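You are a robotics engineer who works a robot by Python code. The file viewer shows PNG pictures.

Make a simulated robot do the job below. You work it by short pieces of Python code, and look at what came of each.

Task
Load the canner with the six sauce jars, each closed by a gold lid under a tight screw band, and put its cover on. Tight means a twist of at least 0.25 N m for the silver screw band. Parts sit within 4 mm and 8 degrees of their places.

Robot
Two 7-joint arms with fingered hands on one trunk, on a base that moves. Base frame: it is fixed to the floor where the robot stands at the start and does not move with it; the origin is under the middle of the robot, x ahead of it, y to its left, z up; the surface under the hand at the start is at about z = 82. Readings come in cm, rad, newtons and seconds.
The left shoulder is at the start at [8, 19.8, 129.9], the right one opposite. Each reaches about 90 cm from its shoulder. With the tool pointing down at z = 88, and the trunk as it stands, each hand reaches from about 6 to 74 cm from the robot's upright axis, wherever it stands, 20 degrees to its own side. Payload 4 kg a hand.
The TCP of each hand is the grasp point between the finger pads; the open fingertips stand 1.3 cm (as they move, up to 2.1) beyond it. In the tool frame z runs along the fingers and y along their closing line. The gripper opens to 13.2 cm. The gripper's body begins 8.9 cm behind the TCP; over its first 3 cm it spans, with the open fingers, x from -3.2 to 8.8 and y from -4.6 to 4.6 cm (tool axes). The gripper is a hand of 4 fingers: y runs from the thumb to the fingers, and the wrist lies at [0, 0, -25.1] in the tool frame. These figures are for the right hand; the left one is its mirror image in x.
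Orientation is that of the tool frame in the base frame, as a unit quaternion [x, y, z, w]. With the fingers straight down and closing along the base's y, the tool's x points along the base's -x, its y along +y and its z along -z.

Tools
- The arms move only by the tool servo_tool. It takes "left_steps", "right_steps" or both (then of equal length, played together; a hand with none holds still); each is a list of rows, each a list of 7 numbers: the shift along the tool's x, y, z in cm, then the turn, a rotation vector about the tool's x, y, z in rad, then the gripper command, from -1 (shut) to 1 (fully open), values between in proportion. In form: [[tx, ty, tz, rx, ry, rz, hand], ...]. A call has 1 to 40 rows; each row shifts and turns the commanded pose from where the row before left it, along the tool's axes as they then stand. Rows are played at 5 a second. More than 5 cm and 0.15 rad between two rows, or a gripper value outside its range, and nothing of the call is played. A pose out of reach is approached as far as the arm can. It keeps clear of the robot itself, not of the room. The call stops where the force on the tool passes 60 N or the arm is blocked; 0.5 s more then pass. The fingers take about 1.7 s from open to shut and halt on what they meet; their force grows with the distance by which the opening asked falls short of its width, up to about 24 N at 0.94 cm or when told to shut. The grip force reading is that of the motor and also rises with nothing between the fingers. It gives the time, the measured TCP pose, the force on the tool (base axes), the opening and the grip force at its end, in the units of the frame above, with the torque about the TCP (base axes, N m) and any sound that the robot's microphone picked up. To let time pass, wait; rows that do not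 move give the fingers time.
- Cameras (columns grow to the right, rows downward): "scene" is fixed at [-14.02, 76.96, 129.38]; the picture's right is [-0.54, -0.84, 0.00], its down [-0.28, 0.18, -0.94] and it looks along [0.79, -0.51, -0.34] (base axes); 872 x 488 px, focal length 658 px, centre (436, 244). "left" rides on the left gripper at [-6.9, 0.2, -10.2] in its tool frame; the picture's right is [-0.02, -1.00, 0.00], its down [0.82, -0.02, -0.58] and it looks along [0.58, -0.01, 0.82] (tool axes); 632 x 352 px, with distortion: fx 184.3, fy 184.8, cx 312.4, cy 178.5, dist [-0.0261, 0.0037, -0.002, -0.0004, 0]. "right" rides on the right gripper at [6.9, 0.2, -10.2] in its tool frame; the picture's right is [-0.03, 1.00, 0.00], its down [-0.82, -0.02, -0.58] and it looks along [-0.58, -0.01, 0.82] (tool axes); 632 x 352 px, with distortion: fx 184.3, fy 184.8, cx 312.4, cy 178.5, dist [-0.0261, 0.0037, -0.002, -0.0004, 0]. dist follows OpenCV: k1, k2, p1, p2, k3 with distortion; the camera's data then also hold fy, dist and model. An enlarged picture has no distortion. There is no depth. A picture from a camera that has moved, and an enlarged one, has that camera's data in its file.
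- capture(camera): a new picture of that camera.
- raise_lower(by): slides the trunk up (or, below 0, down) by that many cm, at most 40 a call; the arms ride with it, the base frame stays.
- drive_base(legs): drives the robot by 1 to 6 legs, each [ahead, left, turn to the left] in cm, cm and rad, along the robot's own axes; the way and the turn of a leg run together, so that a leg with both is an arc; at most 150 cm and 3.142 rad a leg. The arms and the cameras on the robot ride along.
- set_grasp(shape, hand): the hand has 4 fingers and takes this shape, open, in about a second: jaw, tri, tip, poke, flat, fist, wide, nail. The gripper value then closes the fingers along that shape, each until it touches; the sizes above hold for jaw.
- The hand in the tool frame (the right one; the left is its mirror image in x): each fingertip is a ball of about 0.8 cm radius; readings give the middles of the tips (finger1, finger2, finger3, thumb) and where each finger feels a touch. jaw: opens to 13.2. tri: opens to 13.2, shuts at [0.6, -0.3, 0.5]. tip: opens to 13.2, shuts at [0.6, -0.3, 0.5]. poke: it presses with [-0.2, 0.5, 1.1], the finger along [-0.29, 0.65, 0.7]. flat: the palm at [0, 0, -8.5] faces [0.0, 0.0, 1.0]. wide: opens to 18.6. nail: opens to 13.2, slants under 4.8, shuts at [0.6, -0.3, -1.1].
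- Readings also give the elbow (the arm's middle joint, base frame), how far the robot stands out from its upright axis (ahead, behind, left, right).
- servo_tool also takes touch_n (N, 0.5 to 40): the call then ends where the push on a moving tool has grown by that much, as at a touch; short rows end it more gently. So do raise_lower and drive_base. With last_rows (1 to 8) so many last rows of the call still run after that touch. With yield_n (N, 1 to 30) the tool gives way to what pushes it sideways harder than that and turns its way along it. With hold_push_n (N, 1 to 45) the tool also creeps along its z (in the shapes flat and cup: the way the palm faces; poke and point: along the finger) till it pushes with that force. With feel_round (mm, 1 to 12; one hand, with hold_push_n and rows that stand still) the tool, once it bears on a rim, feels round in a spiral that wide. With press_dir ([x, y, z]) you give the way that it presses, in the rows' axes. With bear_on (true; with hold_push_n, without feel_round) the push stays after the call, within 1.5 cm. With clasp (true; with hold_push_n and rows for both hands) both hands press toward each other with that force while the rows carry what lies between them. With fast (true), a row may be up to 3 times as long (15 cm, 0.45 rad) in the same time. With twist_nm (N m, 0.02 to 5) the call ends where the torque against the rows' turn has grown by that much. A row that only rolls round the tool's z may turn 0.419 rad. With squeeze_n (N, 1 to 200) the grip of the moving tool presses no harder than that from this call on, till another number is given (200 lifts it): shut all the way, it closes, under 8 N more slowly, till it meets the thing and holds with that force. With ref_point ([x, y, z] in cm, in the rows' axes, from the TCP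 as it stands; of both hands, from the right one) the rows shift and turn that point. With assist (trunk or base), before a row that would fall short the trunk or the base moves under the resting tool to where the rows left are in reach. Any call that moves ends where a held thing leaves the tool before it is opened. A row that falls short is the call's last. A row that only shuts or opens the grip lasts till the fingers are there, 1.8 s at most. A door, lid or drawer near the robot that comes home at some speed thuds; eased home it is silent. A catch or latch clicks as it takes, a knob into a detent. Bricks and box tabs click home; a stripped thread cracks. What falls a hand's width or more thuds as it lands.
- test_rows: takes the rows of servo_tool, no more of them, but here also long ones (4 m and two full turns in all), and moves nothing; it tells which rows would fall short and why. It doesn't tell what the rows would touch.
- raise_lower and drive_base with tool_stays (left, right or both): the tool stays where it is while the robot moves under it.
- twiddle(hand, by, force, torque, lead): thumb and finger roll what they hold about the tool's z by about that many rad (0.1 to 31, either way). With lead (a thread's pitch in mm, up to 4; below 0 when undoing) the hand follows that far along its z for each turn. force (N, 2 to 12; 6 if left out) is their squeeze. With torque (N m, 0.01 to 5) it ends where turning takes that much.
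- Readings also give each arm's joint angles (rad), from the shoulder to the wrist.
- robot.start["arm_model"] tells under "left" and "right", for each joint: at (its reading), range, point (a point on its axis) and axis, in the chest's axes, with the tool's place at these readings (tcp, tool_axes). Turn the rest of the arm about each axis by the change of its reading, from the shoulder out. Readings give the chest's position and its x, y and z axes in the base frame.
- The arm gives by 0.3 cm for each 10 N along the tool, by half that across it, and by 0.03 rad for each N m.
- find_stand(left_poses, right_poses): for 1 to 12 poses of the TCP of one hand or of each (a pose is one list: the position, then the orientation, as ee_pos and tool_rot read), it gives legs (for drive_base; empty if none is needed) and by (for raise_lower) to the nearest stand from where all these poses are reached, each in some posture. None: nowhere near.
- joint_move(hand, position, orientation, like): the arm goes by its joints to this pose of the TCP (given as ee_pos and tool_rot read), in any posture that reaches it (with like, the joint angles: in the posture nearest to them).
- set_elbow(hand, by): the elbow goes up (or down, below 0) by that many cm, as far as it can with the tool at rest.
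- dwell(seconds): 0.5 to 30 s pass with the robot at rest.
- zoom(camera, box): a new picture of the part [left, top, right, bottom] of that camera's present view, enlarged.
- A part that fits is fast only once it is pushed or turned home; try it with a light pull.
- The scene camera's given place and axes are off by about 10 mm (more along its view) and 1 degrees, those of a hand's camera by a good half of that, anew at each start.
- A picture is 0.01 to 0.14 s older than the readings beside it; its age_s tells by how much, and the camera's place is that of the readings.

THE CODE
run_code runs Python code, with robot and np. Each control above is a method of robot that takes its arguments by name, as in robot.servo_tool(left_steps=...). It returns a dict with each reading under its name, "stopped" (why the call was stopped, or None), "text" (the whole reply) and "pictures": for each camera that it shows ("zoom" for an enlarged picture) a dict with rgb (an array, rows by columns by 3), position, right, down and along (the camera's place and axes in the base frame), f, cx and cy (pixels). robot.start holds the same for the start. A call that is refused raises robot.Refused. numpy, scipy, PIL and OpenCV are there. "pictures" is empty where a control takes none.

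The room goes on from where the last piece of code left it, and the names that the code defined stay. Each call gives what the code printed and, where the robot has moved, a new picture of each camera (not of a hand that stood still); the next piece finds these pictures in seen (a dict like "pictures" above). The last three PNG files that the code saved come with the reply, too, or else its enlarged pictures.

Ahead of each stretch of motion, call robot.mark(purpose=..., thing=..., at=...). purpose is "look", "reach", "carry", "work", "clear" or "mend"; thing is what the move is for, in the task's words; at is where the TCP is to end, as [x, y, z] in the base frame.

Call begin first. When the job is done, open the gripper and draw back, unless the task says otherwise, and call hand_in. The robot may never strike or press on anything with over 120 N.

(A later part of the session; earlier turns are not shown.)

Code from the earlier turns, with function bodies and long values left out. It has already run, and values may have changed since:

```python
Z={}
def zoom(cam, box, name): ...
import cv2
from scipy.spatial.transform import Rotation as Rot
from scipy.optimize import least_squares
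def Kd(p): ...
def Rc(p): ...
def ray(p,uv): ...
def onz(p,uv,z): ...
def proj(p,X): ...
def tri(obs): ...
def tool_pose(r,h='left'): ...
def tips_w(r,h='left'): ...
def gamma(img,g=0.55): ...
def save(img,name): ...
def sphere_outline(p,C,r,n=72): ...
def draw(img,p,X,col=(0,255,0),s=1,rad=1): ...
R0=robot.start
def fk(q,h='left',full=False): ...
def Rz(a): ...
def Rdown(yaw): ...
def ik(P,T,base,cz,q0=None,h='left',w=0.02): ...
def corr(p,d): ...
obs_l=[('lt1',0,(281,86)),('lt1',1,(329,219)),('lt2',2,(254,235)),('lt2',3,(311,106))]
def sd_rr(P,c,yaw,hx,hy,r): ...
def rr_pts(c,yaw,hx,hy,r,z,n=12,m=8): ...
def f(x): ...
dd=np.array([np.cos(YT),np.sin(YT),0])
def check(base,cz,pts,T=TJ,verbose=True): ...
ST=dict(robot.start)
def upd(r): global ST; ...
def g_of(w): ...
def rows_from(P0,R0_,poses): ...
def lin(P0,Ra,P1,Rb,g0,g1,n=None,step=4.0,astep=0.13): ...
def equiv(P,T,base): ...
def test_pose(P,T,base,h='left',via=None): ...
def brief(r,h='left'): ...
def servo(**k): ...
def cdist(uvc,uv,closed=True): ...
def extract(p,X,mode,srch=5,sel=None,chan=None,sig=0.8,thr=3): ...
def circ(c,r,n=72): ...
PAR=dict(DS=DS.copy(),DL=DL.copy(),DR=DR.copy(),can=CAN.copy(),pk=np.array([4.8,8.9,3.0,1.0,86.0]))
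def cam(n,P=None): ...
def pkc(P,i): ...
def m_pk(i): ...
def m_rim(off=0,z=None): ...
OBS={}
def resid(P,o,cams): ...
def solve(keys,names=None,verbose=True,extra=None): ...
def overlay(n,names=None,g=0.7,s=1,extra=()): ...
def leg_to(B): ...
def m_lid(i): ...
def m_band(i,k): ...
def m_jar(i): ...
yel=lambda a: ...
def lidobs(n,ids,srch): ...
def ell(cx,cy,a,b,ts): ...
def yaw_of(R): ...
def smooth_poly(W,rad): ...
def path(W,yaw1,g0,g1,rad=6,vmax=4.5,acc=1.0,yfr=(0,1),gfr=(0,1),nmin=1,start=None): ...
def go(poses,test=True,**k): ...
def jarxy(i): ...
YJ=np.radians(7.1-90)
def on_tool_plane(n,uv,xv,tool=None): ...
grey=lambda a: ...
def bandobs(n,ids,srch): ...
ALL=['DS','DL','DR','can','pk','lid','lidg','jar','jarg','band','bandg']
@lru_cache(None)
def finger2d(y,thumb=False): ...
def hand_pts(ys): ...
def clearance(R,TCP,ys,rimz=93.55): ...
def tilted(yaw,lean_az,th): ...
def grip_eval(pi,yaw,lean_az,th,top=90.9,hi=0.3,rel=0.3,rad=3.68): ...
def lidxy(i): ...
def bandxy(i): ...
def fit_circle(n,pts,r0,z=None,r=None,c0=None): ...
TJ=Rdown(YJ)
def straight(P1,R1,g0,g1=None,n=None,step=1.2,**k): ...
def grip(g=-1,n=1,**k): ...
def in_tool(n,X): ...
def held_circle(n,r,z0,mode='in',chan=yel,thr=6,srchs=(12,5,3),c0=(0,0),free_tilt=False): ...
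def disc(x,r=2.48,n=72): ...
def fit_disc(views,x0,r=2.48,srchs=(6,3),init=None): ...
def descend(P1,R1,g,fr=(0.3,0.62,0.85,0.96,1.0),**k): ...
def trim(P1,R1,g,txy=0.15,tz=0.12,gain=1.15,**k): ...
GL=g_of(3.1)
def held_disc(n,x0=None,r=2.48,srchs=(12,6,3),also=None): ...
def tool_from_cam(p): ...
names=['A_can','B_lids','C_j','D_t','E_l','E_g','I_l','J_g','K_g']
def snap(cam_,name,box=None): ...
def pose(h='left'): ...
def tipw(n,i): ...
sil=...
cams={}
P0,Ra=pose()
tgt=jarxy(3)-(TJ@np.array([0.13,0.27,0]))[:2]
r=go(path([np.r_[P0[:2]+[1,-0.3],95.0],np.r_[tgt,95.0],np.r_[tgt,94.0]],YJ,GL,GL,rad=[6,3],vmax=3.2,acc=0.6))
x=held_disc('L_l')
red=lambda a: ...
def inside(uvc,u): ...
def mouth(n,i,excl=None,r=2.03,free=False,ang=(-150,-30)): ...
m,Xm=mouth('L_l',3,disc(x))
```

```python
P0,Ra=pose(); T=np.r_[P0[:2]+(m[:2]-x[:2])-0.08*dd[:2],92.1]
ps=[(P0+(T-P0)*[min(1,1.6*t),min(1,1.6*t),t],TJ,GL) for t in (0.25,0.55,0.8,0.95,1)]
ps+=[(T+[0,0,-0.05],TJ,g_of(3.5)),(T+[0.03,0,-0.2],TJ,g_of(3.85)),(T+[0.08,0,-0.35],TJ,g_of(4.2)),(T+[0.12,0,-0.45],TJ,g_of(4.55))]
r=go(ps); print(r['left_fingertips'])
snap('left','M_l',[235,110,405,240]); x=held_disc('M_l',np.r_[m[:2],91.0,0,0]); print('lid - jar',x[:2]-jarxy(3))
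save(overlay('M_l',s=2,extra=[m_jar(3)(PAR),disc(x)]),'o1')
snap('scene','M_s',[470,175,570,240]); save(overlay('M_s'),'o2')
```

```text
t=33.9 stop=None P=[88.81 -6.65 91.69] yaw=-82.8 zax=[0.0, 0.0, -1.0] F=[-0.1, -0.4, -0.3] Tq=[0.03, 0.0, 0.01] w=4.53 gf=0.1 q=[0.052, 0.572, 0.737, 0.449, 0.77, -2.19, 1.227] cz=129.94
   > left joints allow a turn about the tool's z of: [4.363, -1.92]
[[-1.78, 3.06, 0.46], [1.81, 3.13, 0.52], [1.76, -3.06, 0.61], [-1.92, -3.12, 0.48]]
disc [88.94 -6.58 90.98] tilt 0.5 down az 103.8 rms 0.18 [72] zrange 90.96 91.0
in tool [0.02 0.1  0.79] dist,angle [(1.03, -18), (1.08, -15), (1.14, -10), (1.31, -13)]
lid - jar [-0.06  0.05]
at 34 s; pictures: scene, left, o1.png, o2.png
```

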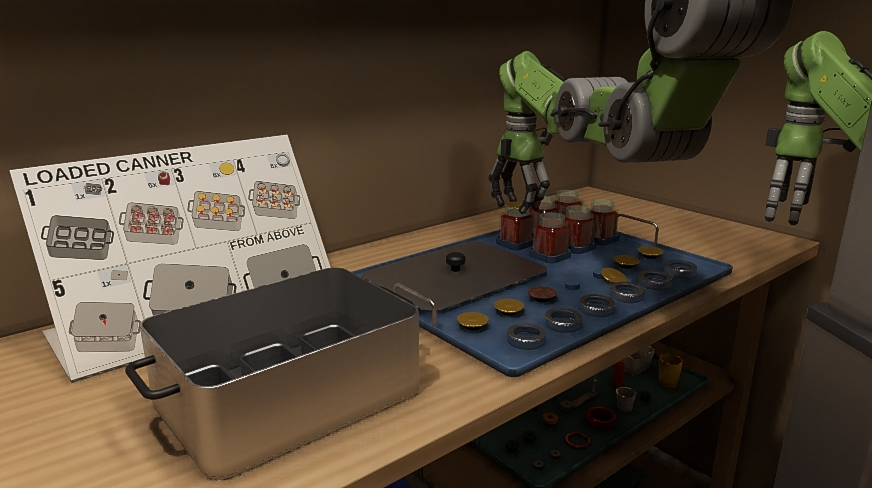

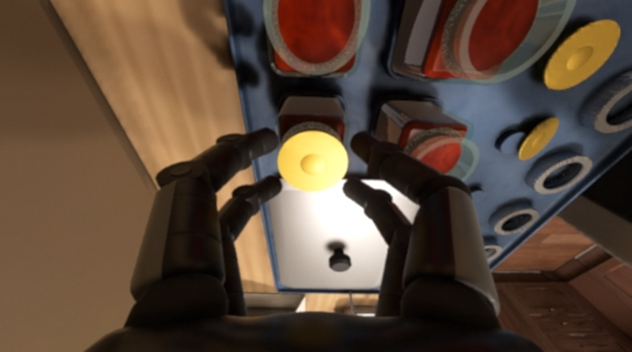

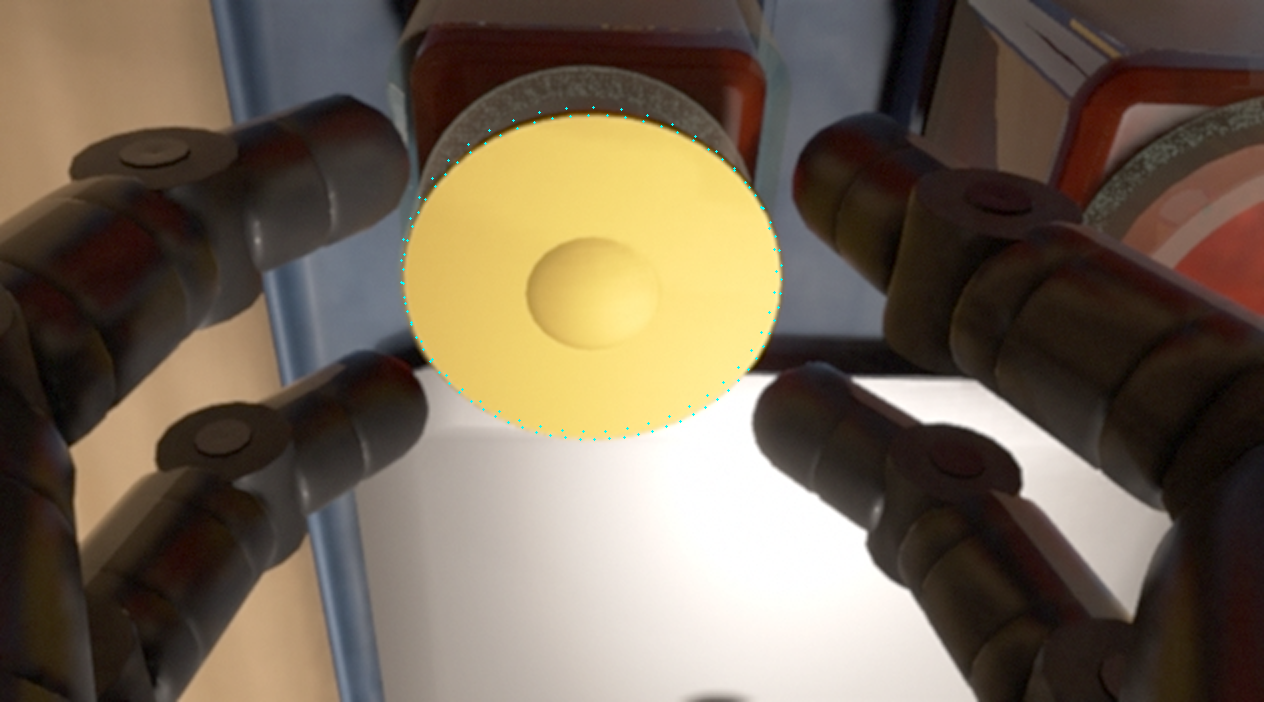

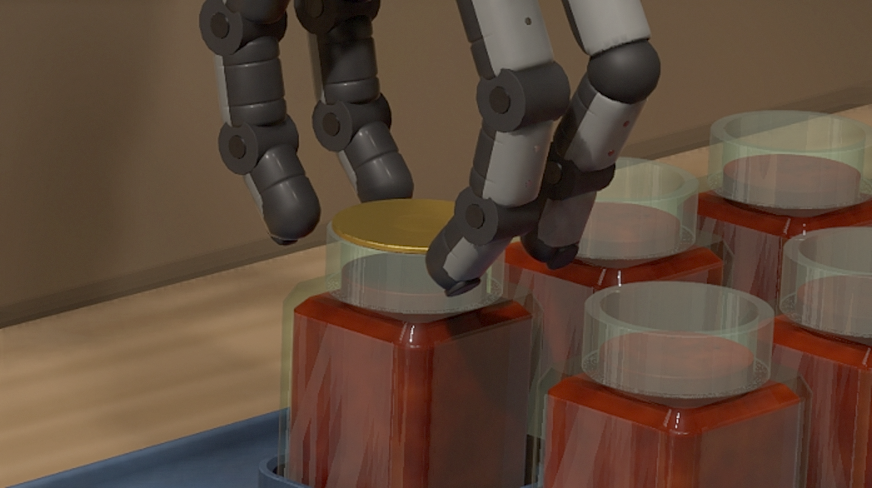

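```python
def ring_pts(n,c2,z,r,excl,sr):
    c=cam(n); P,R=Z[n]['tool']; ex=proj(c,excl)
    def sel(u,X): return (R.T@(X-np.r_[c2,z]))[0]<-0.4*r and inside(ex,u)<-4
    return extract(c,circ(np.r_[c2,z],r,140),'in',sr,sel=sel,chan=lambda a:a[...,1]*1.0,thr=1.5,sig=1.2)
xL=held_disc('L_l')
y=np.array([89.1,2.47])
for sr in (6,3):
    pts=ring_pts('L_l',m[:2],y[0],y[1],disc(xL),sr)
    y=least_squares(lambda y:cdist(proj(cam('L_l'),circ(np.r_[m[:2],y[0]],y[1],140)),pts),y,loss='soft_l1').x
print('ring z,r',y,len(pts)); RING=y
def lid_offset(n,xl):
    c2=xl[:2].copy()
    for sr in (8,4):
        pts=ring_pts(n,c2,*RING,disc(xl),sr)
        s=least_squares(lambda c_:cdist(proj(cam(n),circ(np.r_[c_,RING[0]],RING[1],140)),pts),c2,loss='soft_l1'); c2=s.x
    l=fit_circle(n,extract(cam(n),disc(xl),'in',3,chan=yel,thr=6),2.48,z=90.98)
    print('neck',c2,len(pts),'rms',np.sqrt(np.mean(s.fun**2)).round(2),'lid',l,'lid-neck',l[:2]-c2); return c2,l[:2]
c2,l2=lid_offset('M_l',x)
save(overlay('M_l',s=2,extra=[circ(np.r_[c2,RING[0]],RING[1],80),circ(np.r_[c2,90.87],2.47,80)])[30:480,350:850],'o1')
```

```text
disc [89.06 -6.65 93.76] tilt 8.4 down az -175.8 rms 0.32 [72] zrange 93.4 94.12
in tool [0.11 0.23 0.08] dist,angle [(0.8, 61), (0.74, 72), (0.68, 13), (0.84, 9)]
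ring z,r [89.2   2.47] 52
neck [89.04 -6.56] 51 rms 0.22 lid [88.94 -6.59  2.47] lid-neck [-0.1  -0.03]
at 34 s; pictures: o1.png
```

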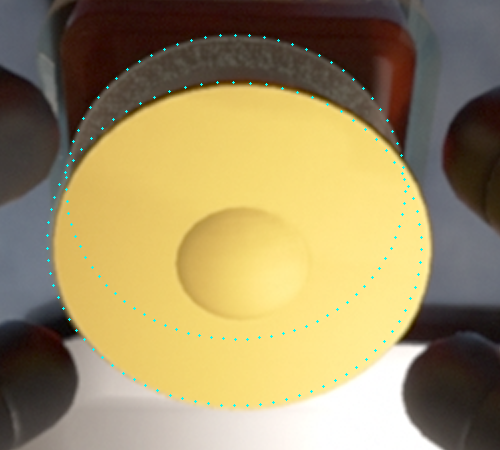

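```python
GC=np.array([0.1,0.05,0])
robot.mark(purpose='work',thing='gold lid',at=[*c2,91.4])
T=np.r_[c2,91.38]-TJ@GC
r=go([(T,TJ,g_of(4.55)),(T,TJ,g_of(3.6)),(T,TJ,g_of(3.6)),(T,TJ,g_of(3.6))],squeeze_n=3); print(r['left_fingertips'])
snap('left','N_l',[235,110,405,240]); x=held_disc('N_l',np.r_[c2,91.0,0,0]); c2,l2=lid_offset('N_l',x)
save(overlay('N_l',s=2,extra=[circ(np.r_[c2,RING[0]],RING[1],80),circ(np.r_[c2,90.87],2.47,80)])[30:520,300:900],'o1')
```

```text
t=35.2 stop=None P=[89.06 -6.63 91.32] yaw=-82.8 zax=[0.0, 0.0, -1.0] F=[-0.2, 0.5, -0.5] Tq=[-0.02, 0.0, 0.02] w=3.51 gf=0.1 q=[0.052, 0.59, 0.71, 0.445, 0.757, -2.169, 1.213] cz=129.94
   > left joints allow a turn about the tool's z of: [4.363, -1.92]
[[-1.77, 2.6, 0.47], [1.8, 2.69, 0.5], [1.82, -2.68, 0.45], [-1.9, -2.55, 0.62]]
disc [88.99 -6.55 90.99] tilt 0.7 down az 85.8 rms 0.27 [72] zrange 90.96 91.02
in tool [0.13 0.01 0.37] dist,angle [(0.74, 9), (0.68, 9), (0.7, 5), (0.84, 19)]
neck [88.98 -6.6 ] 52 rms 1.09 lid [88.99 -6.55  2.47] lid-neck [0.   0.05]
at 35 s; pictures: scene, left, o1.png
```

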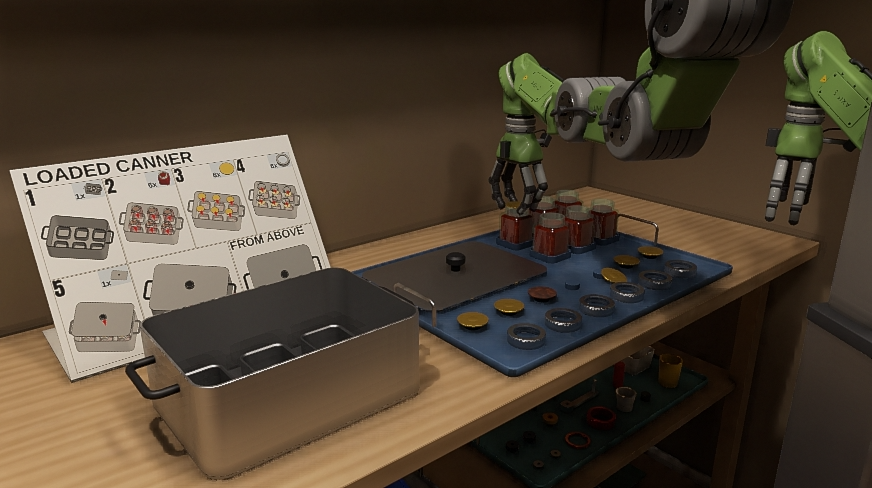

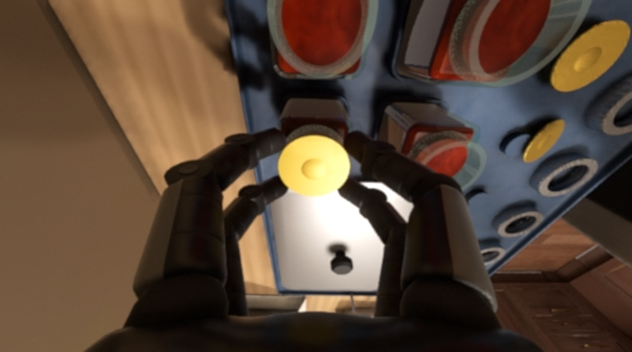

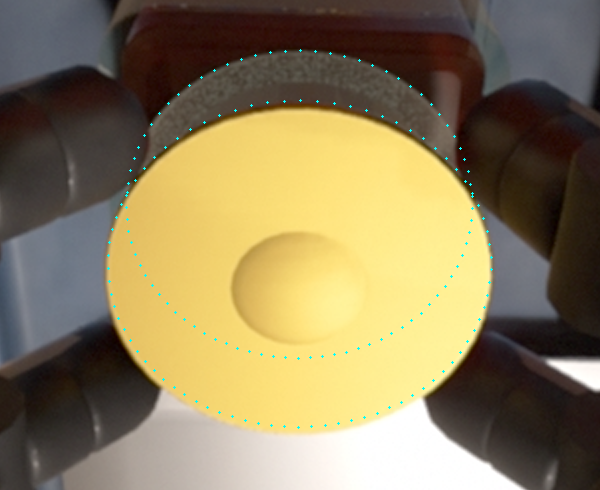

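```python
YB=np.radians(-17); TB=Rdown(YB); GB=g_of(6.0)
robot.mark(purpose='clear',thing='gold lid',at=[*jarxy(3),94])
P0,Ra=pose()
pre=[(P0,Ra,g_of(4.3)),(P0+[0,0,0.1],Ra,g_of(4.9))]
robot.mark(purpose='reach',thing='silver screw band',at=[*bandxy(3),84.15])
b=np.r_[bandxy(3),0]-TB@GC
ps=path([np.r_[P0[:2],95.5],np.r_[71,-6.5,95.0],np.r_[b[:2],90.5],np.r_[b[:2],86.6]],YB,g_of(4.9),GB,rad=[3,8,3],yfr=(0.15,0.85),gfr=(0,0.3),acc=0.8,start=(pre[-1][0],Ra))
r=go(pre+ps)
def meas_band(n,i):
    c=cam(n); x=np.r_[bandxy(i),PAR['bandg'][2]]
    for sr in (10,5,3):
        po=extract(c,circ(x,2.83,72),'in',sr,chan=grey,thr=3); pi=extract(c,circ(x,1.98,72),'out',sr,chan=grey,thr=3)
        s=least_squares(lambda y:np.r_[cdist(proj(c,circ(np.r_[y,x[2]],2.83)),po),cdist(proj(c,circ(np.r_[y,x[2]],1.98)),pi)],x[:2],loss='cauchy'); x=np.r_[s.x,x[2]]
    print('band',x,'vs model',x[:2]-bandxy(i),len(po),len(pi),'med',np.median(abs(s.fun)).round(2)); return x
snap('left','O_l',[235,70,405,210]); xb=meas_band('O_l',3)
save(overlay('O_l',s=2,extra=[circ(xb,2.83),circ(xb,1.98)]),'o1')
```

```text
t=39.1 stop=None P=[57.71 -6.01 86.54] yaw=-17.0 zax=[0.003, 0.004, -1.0] F=[-0.3, 0.6, 0.7] Tq=[0.0, 0.02, 0.0] w=5.84 gf=0.0 q=[-0.281, -0.976, 1.567, 1.213, 0.815, -2.264, 2.754] cz=129.42
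   > left joints allow a turn about the tool's z of: [6.109, -0.175]
band [57.61 -5.83 84.12] vs model [-0.09 -0.03] 61 66 med 0.77
at 39 s; pictures: scene, left, o1.png
```

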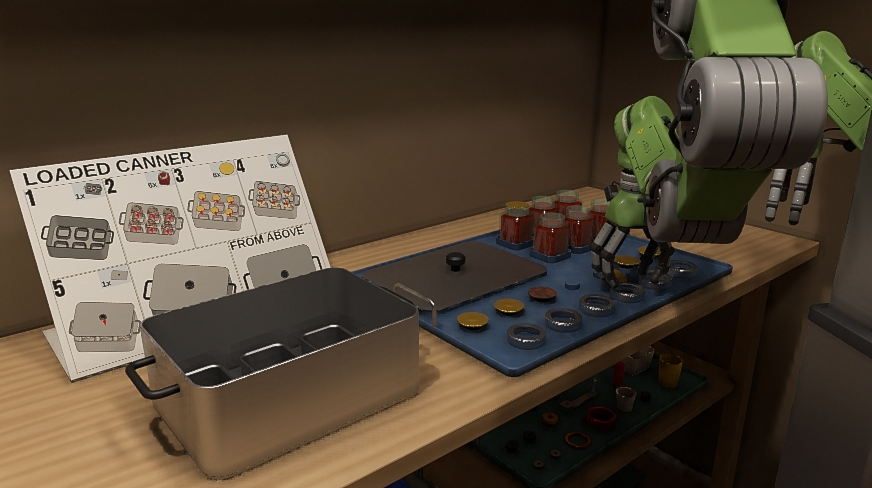

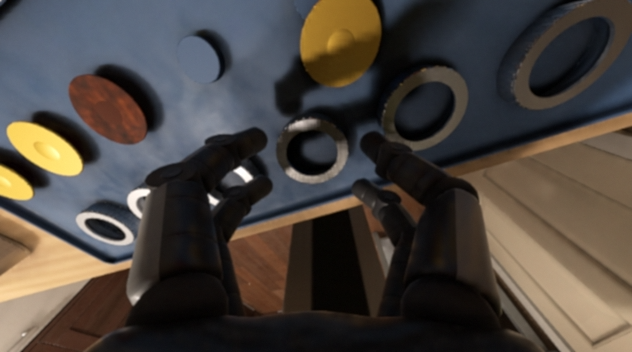

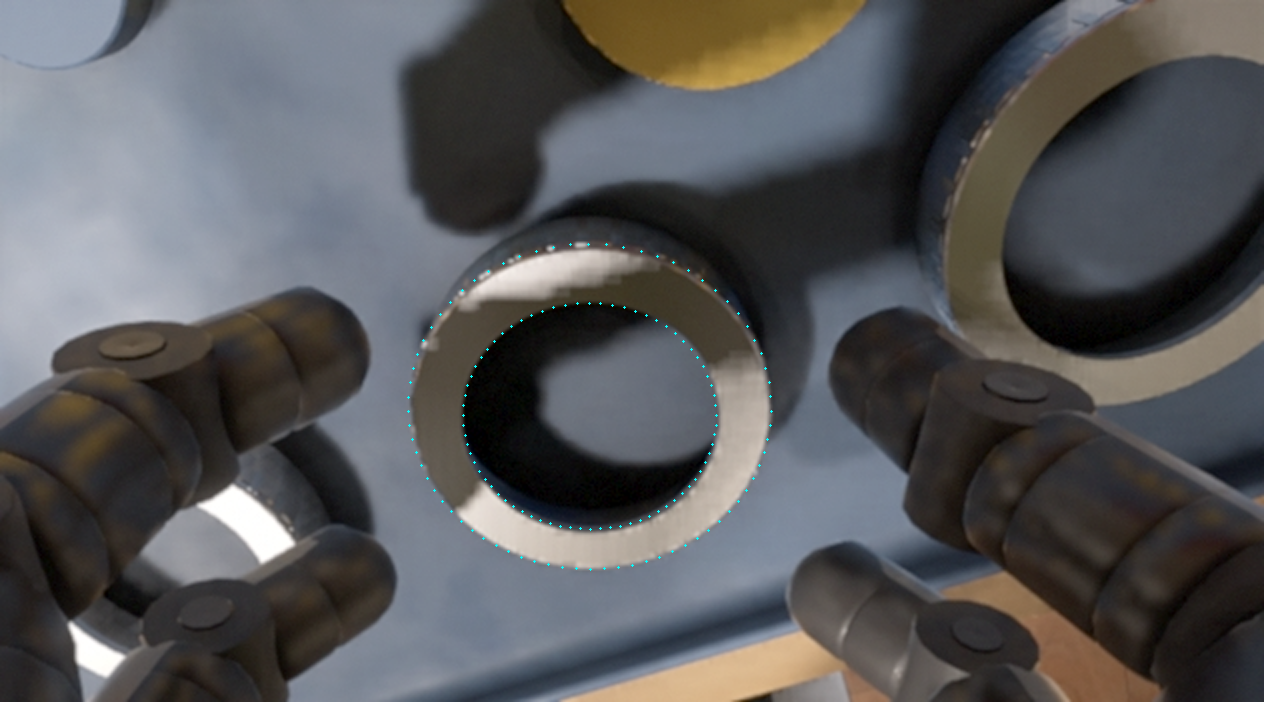

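```python
TB=Rdown(np.radians(-11))
T=np.r_[xb[:2],84.17]-TB@GC
r=descend(T,TB,g_of(5.65)); print(pose()[0]-T)
if r['stopped'] is None and abs(pose()[0][2]-84.17)<0.2:
    r=grip(-1,squeeze_n=10)
    def held_band(n,z0=0.0,x0=None):
        c=cam(n); P,R=Z[n]['tool']; tips=Z[n]['tips']; x=np.array([0.1,0.05,z0,0,0]) if x0 is None else np.array(x0)
        def X(x,r): return P+disc(x,r,90)@R.T
        def sel(u,Xi): return np.linalg.norm(tips[:,:2]-(R.T@(Xi-P))[:2],axis=1).min()>1.3
        for sr in (10,5,3):
            po=extract(c,X(x,2.81),'in',sr,sel=sel,chan=grey,thr=3); pi=extract(c,X(x,1.99),'out',sr,chan=grey,thr=3)
            s=least_squares(lambda y:np.r_[cdist(proj(c,X(y,2.81)),po),cdist(proj(c,X(y,1.99)),pi),y[3:]/0.05],x,loss='cauchy'); x=s.x
        print('held band',x[:3],'tilt deg',np.degrees(x[3:]),len(po),len(pi),'med',np.median(abs(s.fun)).round(2)); return x,[X(x,2.81),X(x,1.99)]
    snap('left','P_l',[235,110,405,240]); hb,XX=held_band('P_l')
    save(overlay('P_l',s=2,extra=XX),'o1')
```

```text
t=40.4 stop=None P=[57.74 -5.78 84.12] yaw=-10.9 zax=[-0.006, -0.003, -1.0] F=[0.0, 0.8, -0.8] Tq=[0.01, 0.01, 0.01] w=5.64 gf=0.1 q=[-0.269, -0.941, 1.499, 1.208, 0.785, -2.204, 2.813] cz=129.25
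   > left joints allow a turn about the tool's z of: [6.283, -0.175]
[0.03 0.08 0.08]
t=41.5 stop=None P=[57.73 -5.78 84.12] yaw=-10.9 zax=[-0.006, -0.003, -1.0] F=[0.6, -0.1, -0.1] Tq=[0.04, 0.0, -0.03] w=3.93 gf=10.0 q=[-0.269, -0.942, 1.499, 1.21, 0.785, -2.204, 2.813] cz=129.25
   > left_touch: [[-1.48, 2.25, 0.52], [1.64, 2.52, 0.55], [1.52, -2.23, 0.54], [-1.6, -2.13, 0.43]]
   > left joints allow a turn about the tool's z of: [6.283, -0.175]
tips [[-1.73, 2.78, 0.46], [1.89, 2.98, 0.65], [1.74, -2.7, 0.51], [-1.92, -2.56, 0.51]]
held band [ 0.07  0.16 -0.15] tilt deg [ 0.13 -0.73] 45 82 med 0.68
at 42 s; pictures: scene, left, o1.png
```

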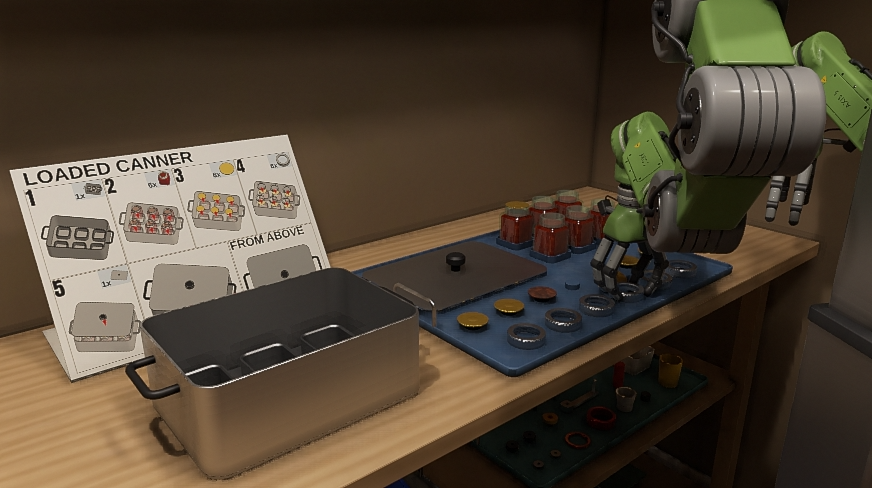

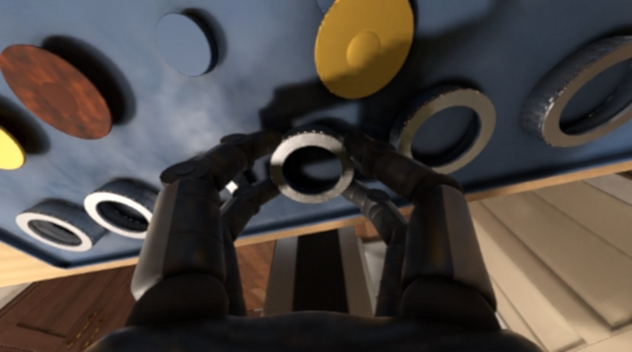

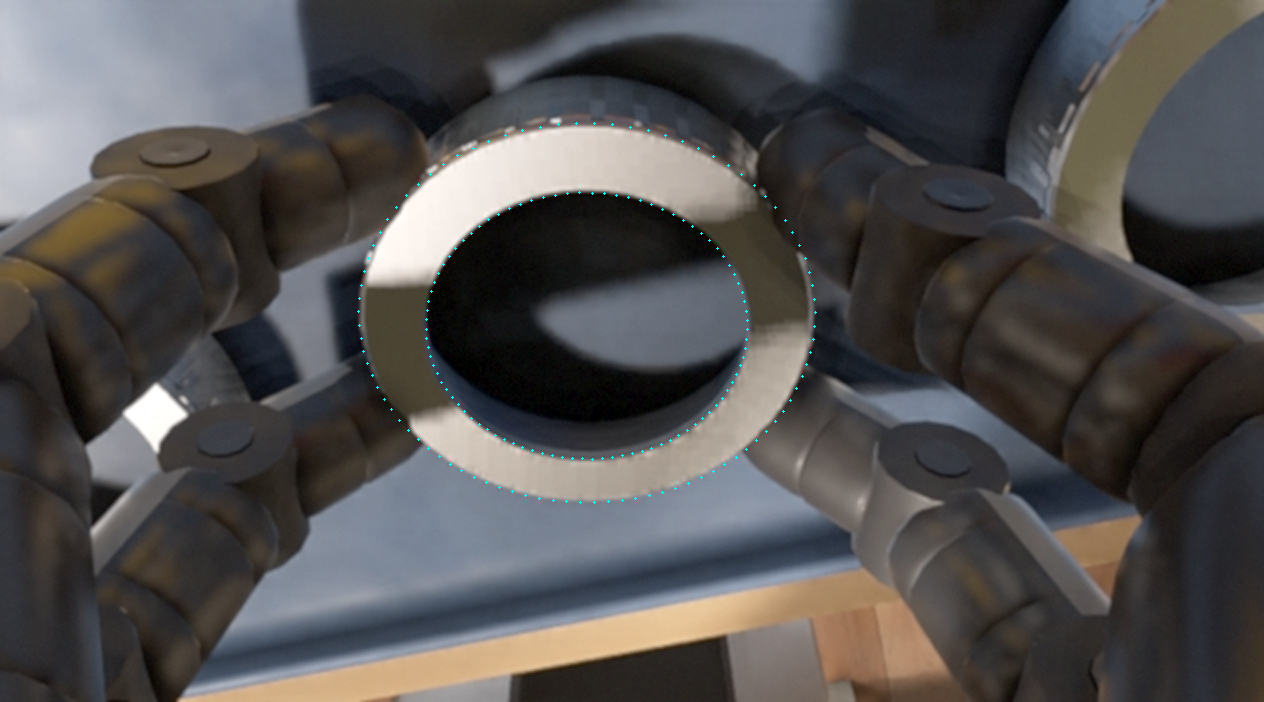

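```python
PAR['jar'][6:8]=[89.0,-6.6]
YS=np.radians(9); TS=Rdown(YS)
robot.mark(purpose='carry',thing='silver screw band',at=[*jarxy(3),91.6])
P0,Ra=pose(); tgt=jarxy(3)-(TS@np.r_[hb[:2],0])[:2]
r=go(path([P0+[0.5,-0.2,3.0],np.r_[69,-7.5,95.3],np.r_[tgt,95.3],np.r_[tgt,94.3]],YS,-1,-1,rad=[2,6,3],yfr=(0.35,0.9),acc=0.8))
print(r['left_fingertips'])
snap('left','Q_l',[235,80,405,230]); hb,XX=held_band('Q_l',x0=hb)
def meas_lid_under(n,c0,XX,z=90.98):
    c=cam(n); P,R=Z[n]['tool']; x=np.array(c0,float)
    for sr in (12,5,3):
        pts=extract(c,circ(np.r_[x,z],2.47,160),'in',sr,chan=yel,thr=8,sel=lambda u,X:(R.T@(X-np.r_[x,z]))[0]<-1.0)
        s=least_squares(lambda y:cdist(proj(c,circ(np.r_[y,z],2.47,120)),pts),x,loss='cauchy',f_scale=0.5); x=s.x
    print('lid under',x,len(pts),'med',np.median(abs(s.fun)).round(2)); return x
lc=meas_lid_under('Q_l',jarxy(3),XX)
P,R=Z['Q_l']['tool']; print('band-lid',(P+R@hb[:3])[:2]-lc)
save(overlay('Q_l',s=2,extra=XX+[circ(np.r_[lc,90.98],2.47)]),'o1')
snap('scene','Q_s',[470,170,570,235]); save(overlay('Q_s',extra=[XX[0][::3],circ(np.r_[lc,90.98],2.47,30)]),'o2')
```

```text
t=44.8 stop=None P=[89.28 -6.81 94.16] yaw=8.9 zax=[0.004, 0.0, -1.0] F=[-0.4, 0.3, -0.6] Tq=[-0.01, -0.01, -0.01] w=3.86 gf=10.3 q=[0.052, 0.6, 0.89, 0.248, 0.747, -2.154, 2.805] cz=129.72
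   > left_touch: [[-1.41, 2.32, 0.52], [1.6, 2.34, 0.56], [1.6, -2.49, 0.5], [-1.59, -2.19, 0.5]]
   > left joints allow a turn about the tool's z of: [6.109, -0.175]
[[-1.81, 2.71, 0.52], [1.75, 2.89, 0.5], [1.74, -2.7, 0.51], [-1.92, -2.56, 0.51]]
held band [ 0.02  0.13 -0.18] tilt deg [ 0.33 -0.47] 34 72 med 0.4
lid under [88.77 -6.75] 7 med 0.08
band-lid [0.22 0.15]
at 45 s; pictures: scene, left, o1.png, o2.png
```

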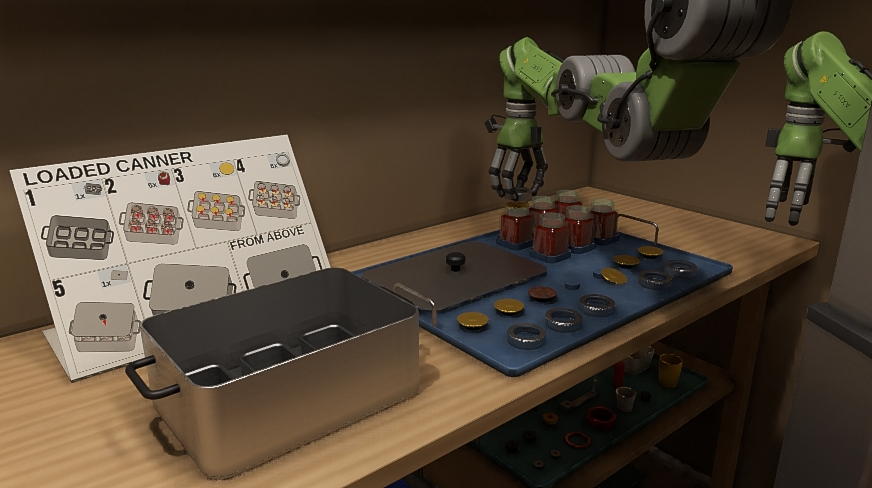

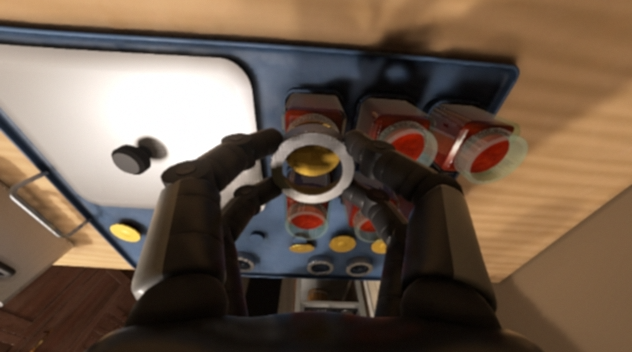

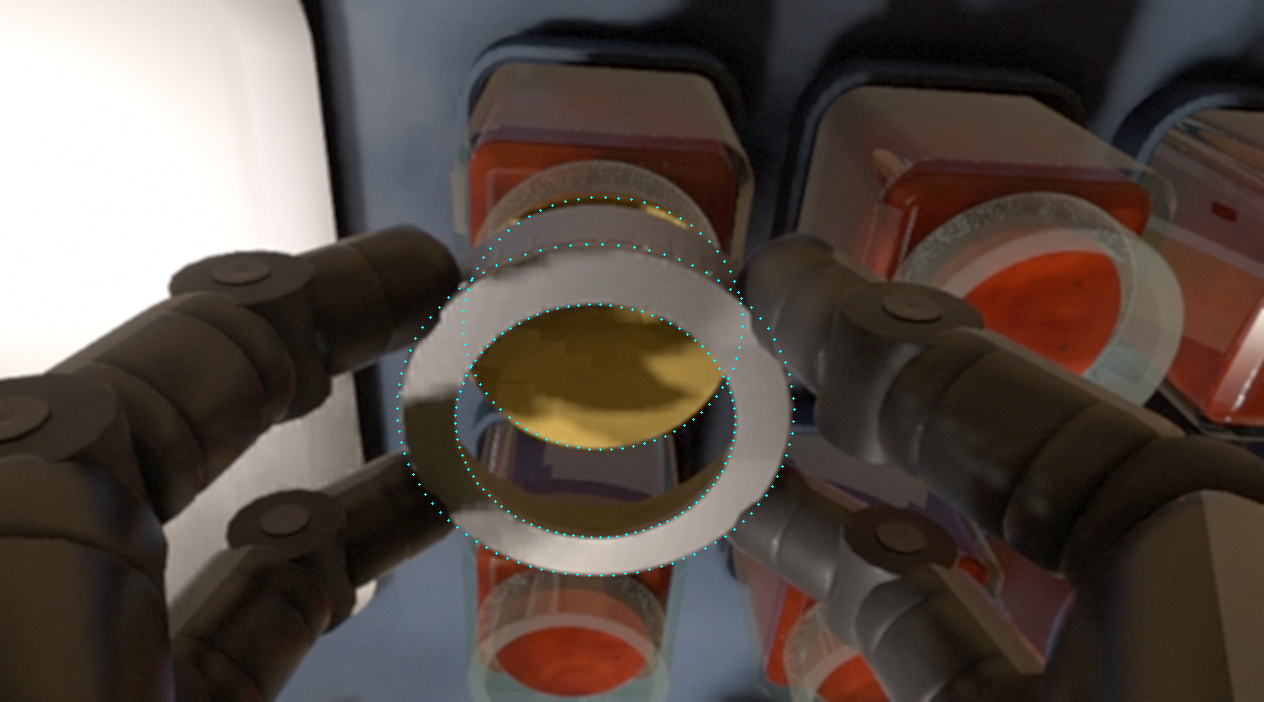

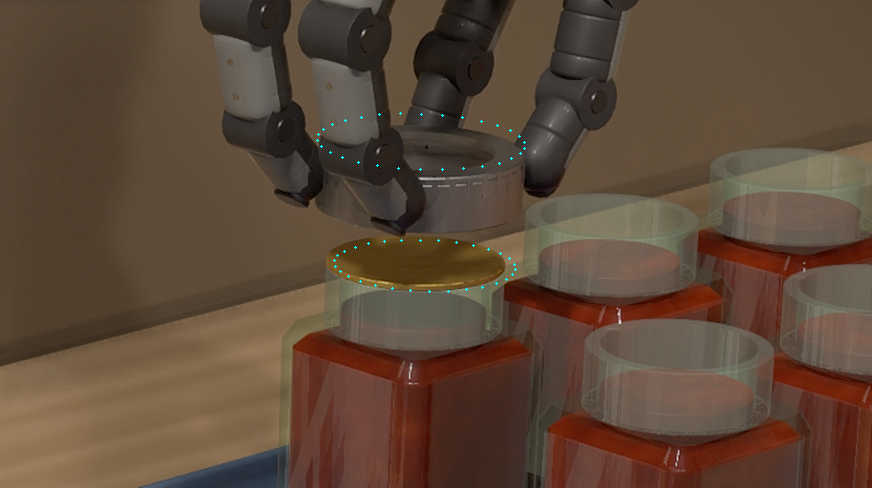

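```python
def meas_lid_under(n,c0,XX,z=90.98,free=True):
    c=cam(n); P,R=Z[n]['tool']; x=np.r_[c0,z]; inn=proj(c,XX[1]); out=proj(c,XX[0])
    nyel=lambda a:200*((a[...,0]+a[...,1])/2-a[...,2])/(a.sum(2)/3+60)
    def sel(u,X):
        t=R.T@(X-x); return (t[0]>0 and inside(inn,u)>4) or (t[0]<-1.5 and inside(out,u)<-8)
    for sr in (12,5,3):
        pts=extract(c,circ(x,2.47,160),'in',sr,chan=nyel,thr=8,sel=sel)
        s=least_squares(lambda y:np.r_[cdist(proj(c,circ(y,2.47,120)),pts),(y[2]-z)/(0.1 if free else 0.002)],x,loss='cauchy',f_scale=0.7); x=s.x
    print('lid under',x,len(pts),'med',np.median(abs(s.fun)).round(2)); return x
lc=meas_lid_under('Q_l',jarxy(3),XX); lc2=meas_lid_under('Q_l',jarxy(3),XX,free=False)
P,R=Z['Q_l']['tool']; print(P,ST['left_ee_pos'],'band-lid',(P+R@hb[:3])-lc)
save(overlay('Q_l',s=2,extra=XX+[circ(lc,2.47)])[120:620,350:850],'o1')
snap('scene','Q_s2',[490,178,550,215])
save(overlay('Q_s2',extra=[XX[0][::2],XX[1][::2],circ(lc,2.47,30)]+[sphere_outline(cam('Q_s2'),P+R@t,0.8,30) for t in Z['Q_l']['tips']]),'o2')
```

```text
lid under [88.92 -6.62 91.26] 89 med 0.26
lid under [88.77 -6.69 90.98] 87 med 0.85
[89.03 -6.72 94.29] [89.28, -6.81, 94.16] band-lid [0.07 0.02 3.2 ]
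at 45 s; pictures: o1.png, o2.png
```

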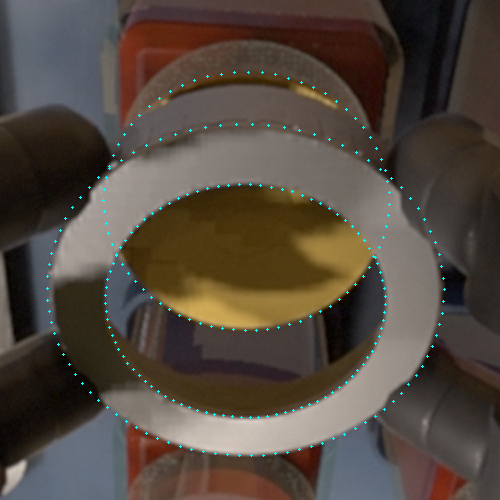

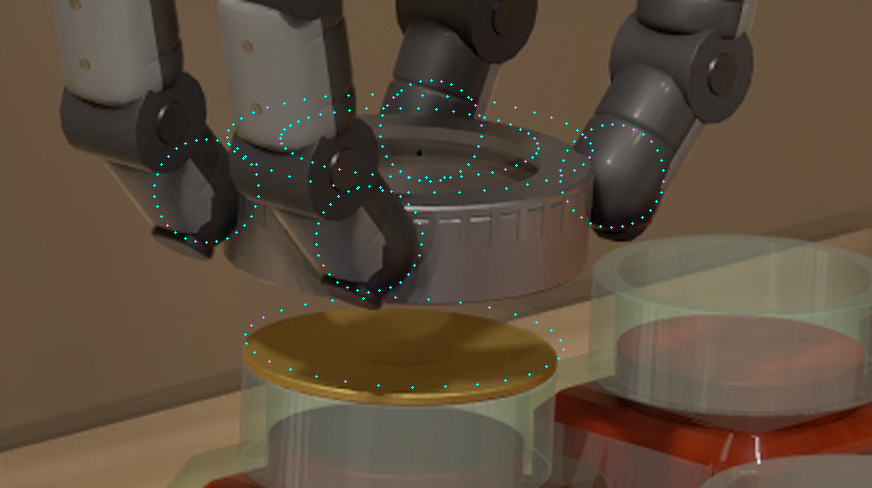

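```python
P0,Ra=pose(); dxy=np.r_[lc[:2]-(P+R@hb[:3])[:2],0]
ps=[(P0+dxy*min(1,(k+1)/2)-[0,0,z],TS,-1) for k,z in enumerate([0.35,0.8,1.2,1.5,1.75,2.0,2.2,2.4,2.55,2.7,2.85,3.0,3.15,3.3])]
r=go(ps,touch_n=4); print('went down',P0[2]-pose()[0][2], r['left_fingertips'])
snap('left','R_l',[235,110,405,240]); hb2,XX=held_band('R_l',x0=hb)
snap('scene','R_s2',[490,185,550,222]); save(gamma(Z['R_s2']['rgb'],.7),'o2'); save(overlay('R_l',s=2,extra=XX),'o1')
```

```text
t=47.2 stop=stopped in row 9 (left hand): the force on the tool changed by as much as was asked; the commanded pose now lies on the row's line, as far along as the tool got P=[89.26 -6.83 92.08] yaw=8.8 zax=[0.004, 0.0, -1.0] F=[-1.4, 1.4, 0.6] Tq=[-0.04, -0.05, -0.01] w=3.79 gf=10.6 q=[0.052, 0.593, 0.845, 0.262, 0.712, -2.094, 2.77] cz=129.71
   > left_touch: [[-1.44, 2.38, 0.59], [1.61, 2.39, 0.52], [1.49, -2.38, 0.53], [-1.57, -2.14, 0.49]]
   > left joints allow a turn about the tool's z of: [5.934, -0.175]
   > stopped in row 9 (left hand): the force on the tool changed by as much as was asked; the commanded pose now lies on the row's line, as far along as the tool got
went down 2.220917124808622 [[-1.81, 2.71, 0.52], [1.75, 2.89, 0.5], [1.74, -2.7, 0.51], [-1.81, -2.5, 0.51]]
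held band [ 0.06  0.14 -0.19] tilt deg [ 0.58 -1.63] 38 68 med 0.58
at 47 s; pictures: scene, left, o2.png, o1.png
```

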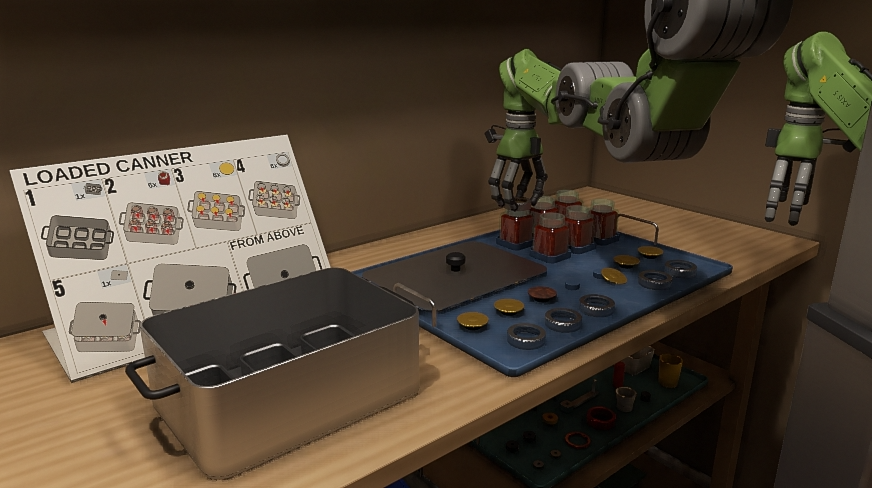

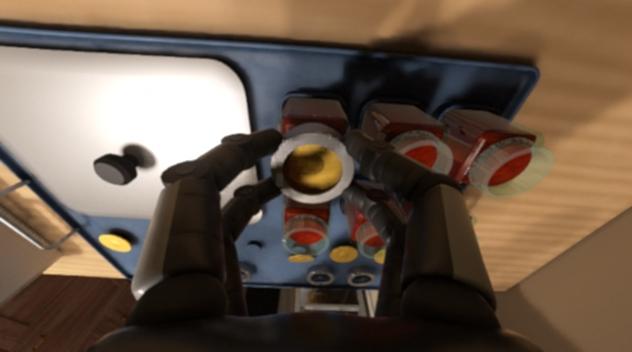

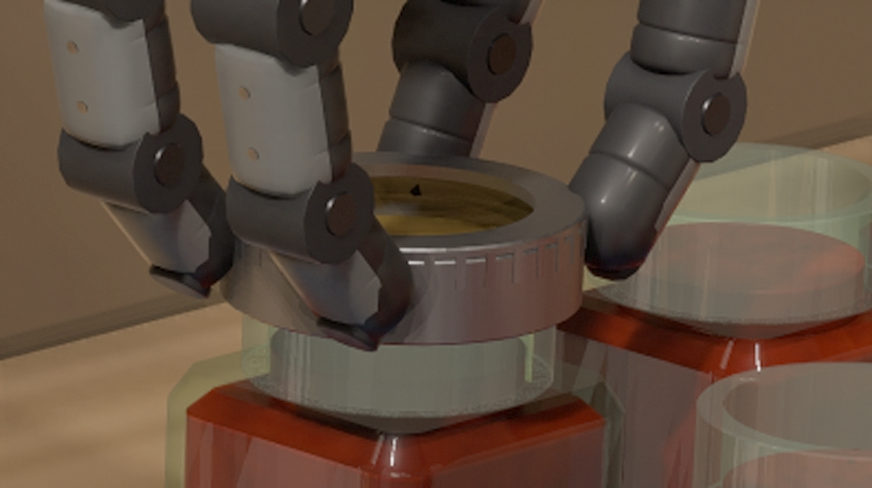

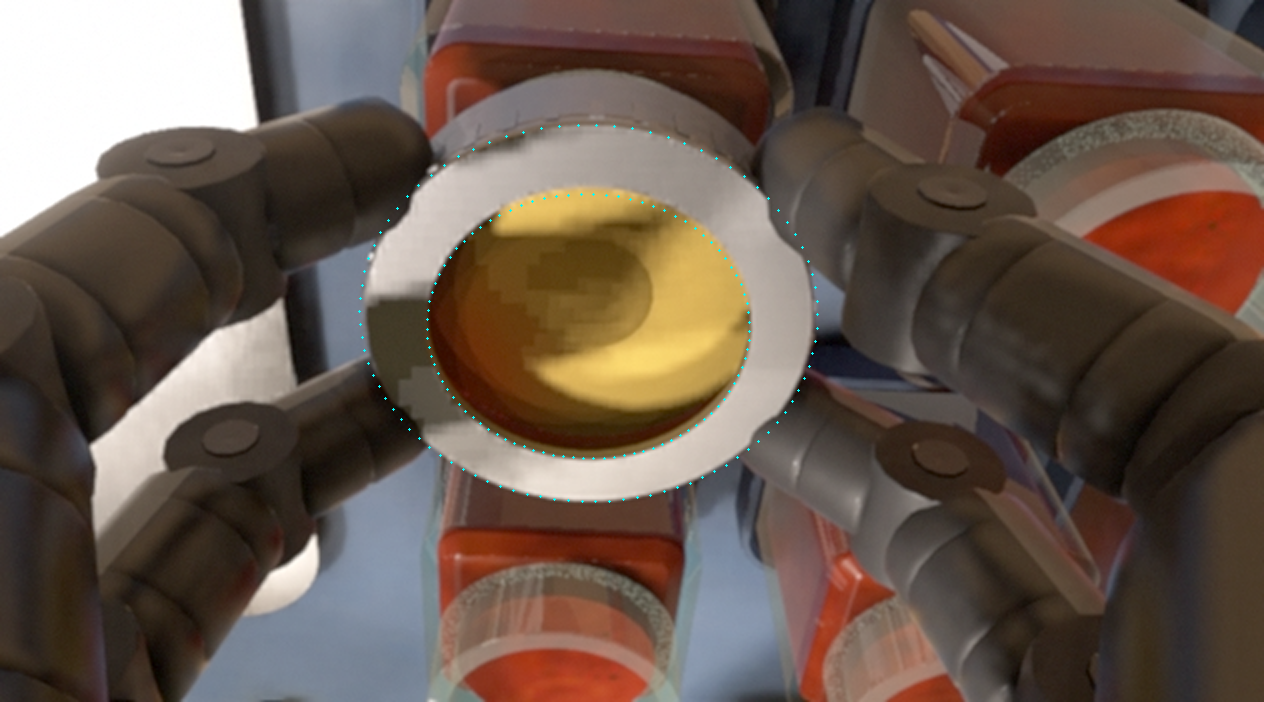

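```python
robot.mark(purpose='work',thing='silver screw band',at=[*jarxy(3),91.2])
def turn(total,step=0.2,twist=0.35,push=4,sq=12,ref=(0.0,0.1,0),tail=0):
    n=int(np.ceil(abs(total)/step)); rows=[[0,0,0,0,0,total/n,-1]]*n+[[0,0,0,0,0,0,-1]]*tail
    k=dict(twist_nm=twist,squeeze_n=sq,ref_point=list(map(float,ref)))
    if push: k['hold_push_n']=push
    r=servo(left_steps=rows,**k); print('tips',r['left_fingertips']); return r
z0=pose()[0][2]
r=turn(3.0); print('sank',z0-pose()[0][2])
snap('left','S_l',[235,110,405,240]); hb2,XX=held_band('S_l',x0=hb)
snap('scene','S_s2',[490,185,550,222]); save(gamma(Z['S_s2']['rgb'],.7),'o2')
```

```text
t=50.7 stop=None P=[89.11 -6.76 91.89] yaw=-163.0 zax=[-0.001, 0.004, -1.0] F=[-3.4, -0.2, 2.9] Tq=[0.05, 0.08, 0.04] w=3.85 gf=12.0 q=[0.052, 0.63, 0.56, 0.628, 0.836, -2.293, -0.108] cz=129.57
   > left_touch: [[-1.53, 2.32, 0.52], [1.63, 2.42, 0.55], [1.48, -2.33, 0.51], [-1.58, -2.07, 0.47]]
   > left joints allow a turn about the tool's z of: [2.967, -3.316]
tips [[-1.81, 2.71, 0.52], [1.82, 2.72, 0.52], [1.74, -2.7, 0.51], [-1.86, -2.58, 0.53]]
sank 0.18376638792787503
held band [ 0.02  0.11 -0.1 ] tilt deg [-0.59 -3.29] 25 65 med 0.23
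at 51 s; pictures: scene, left, o2.png
```

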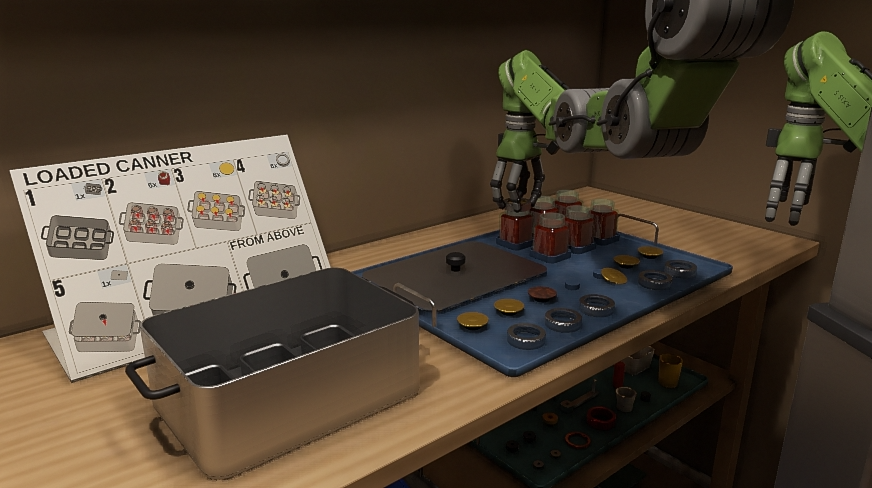

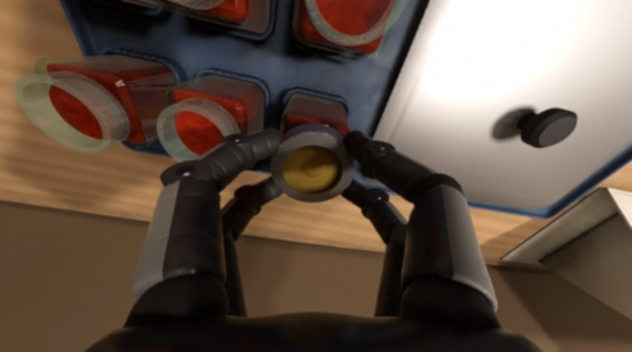

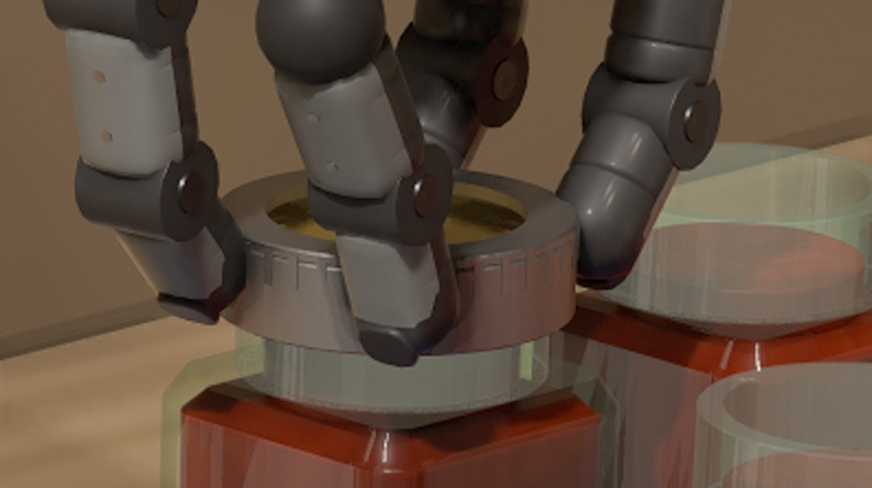

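```python
def turn(total,step=0.2,twist=0.35,push=4,sq=12,ref=(0.0,0.1,0),shift=(0,0,0),g=-1):
    n=int(np.ceil(abs(total)/step-1e-6)); rows=[[0,0,0,0,0,total/n,g] for _ in range(n)]
    if np.any(shift): rows[0][:3]=map(float,pose()[1].T@np.array(shift,float)); rows[0][5]=0.1*np.sign(total)
    k=dict(twist_nm=twist,squeeze_n=sq,ref_point=list(map(float,ref)))
    if push: k['hold_push_n']=push
    r=servo(left_steps=rows,**k); print('tips',r['left_fingertips']); return r
z0=pose()[0][2]
r=turn(2.9,shift=(-0.1,0,0)); print('sank',z0-pose()[0][2])
snap('scene','S_s3',[490,185,550,222]); save(gamma(Z['S_s3']['rgb'],.7),'o2')
```

```text
t=54.2 stop=None P=[89.22 -6.8  91.61] yaw=36.4 zax=[0.001, 0.004, -1.0] F=[0.2, 2.1, 2.5] Tq=[-0.03, -0.03, 0.03] w=3.85 gf=12.2 q=[0.051, 0.73, 0.255, 0.902, 0.913, -2.412, -2.829] cz=129.58
   > left_touch: [[-1.54, 2.33, 0.48], [1.57, 2.42, 0.47], [1.47, -2.24, 0.53], [-1.55, -2.12, 0.51]]
   > left joints allow a turn about the tool's z of: [0.175, -6.109]
tips [[-1.81, 2.71, 0.52], [1.82, 2.92, 0.5], [1.86, -2.74, 0.5], [-1.89, -2.5, 0.51]]
sank 0.3027023441060521
at 54 s; pictures: scene, left, o2.png
```

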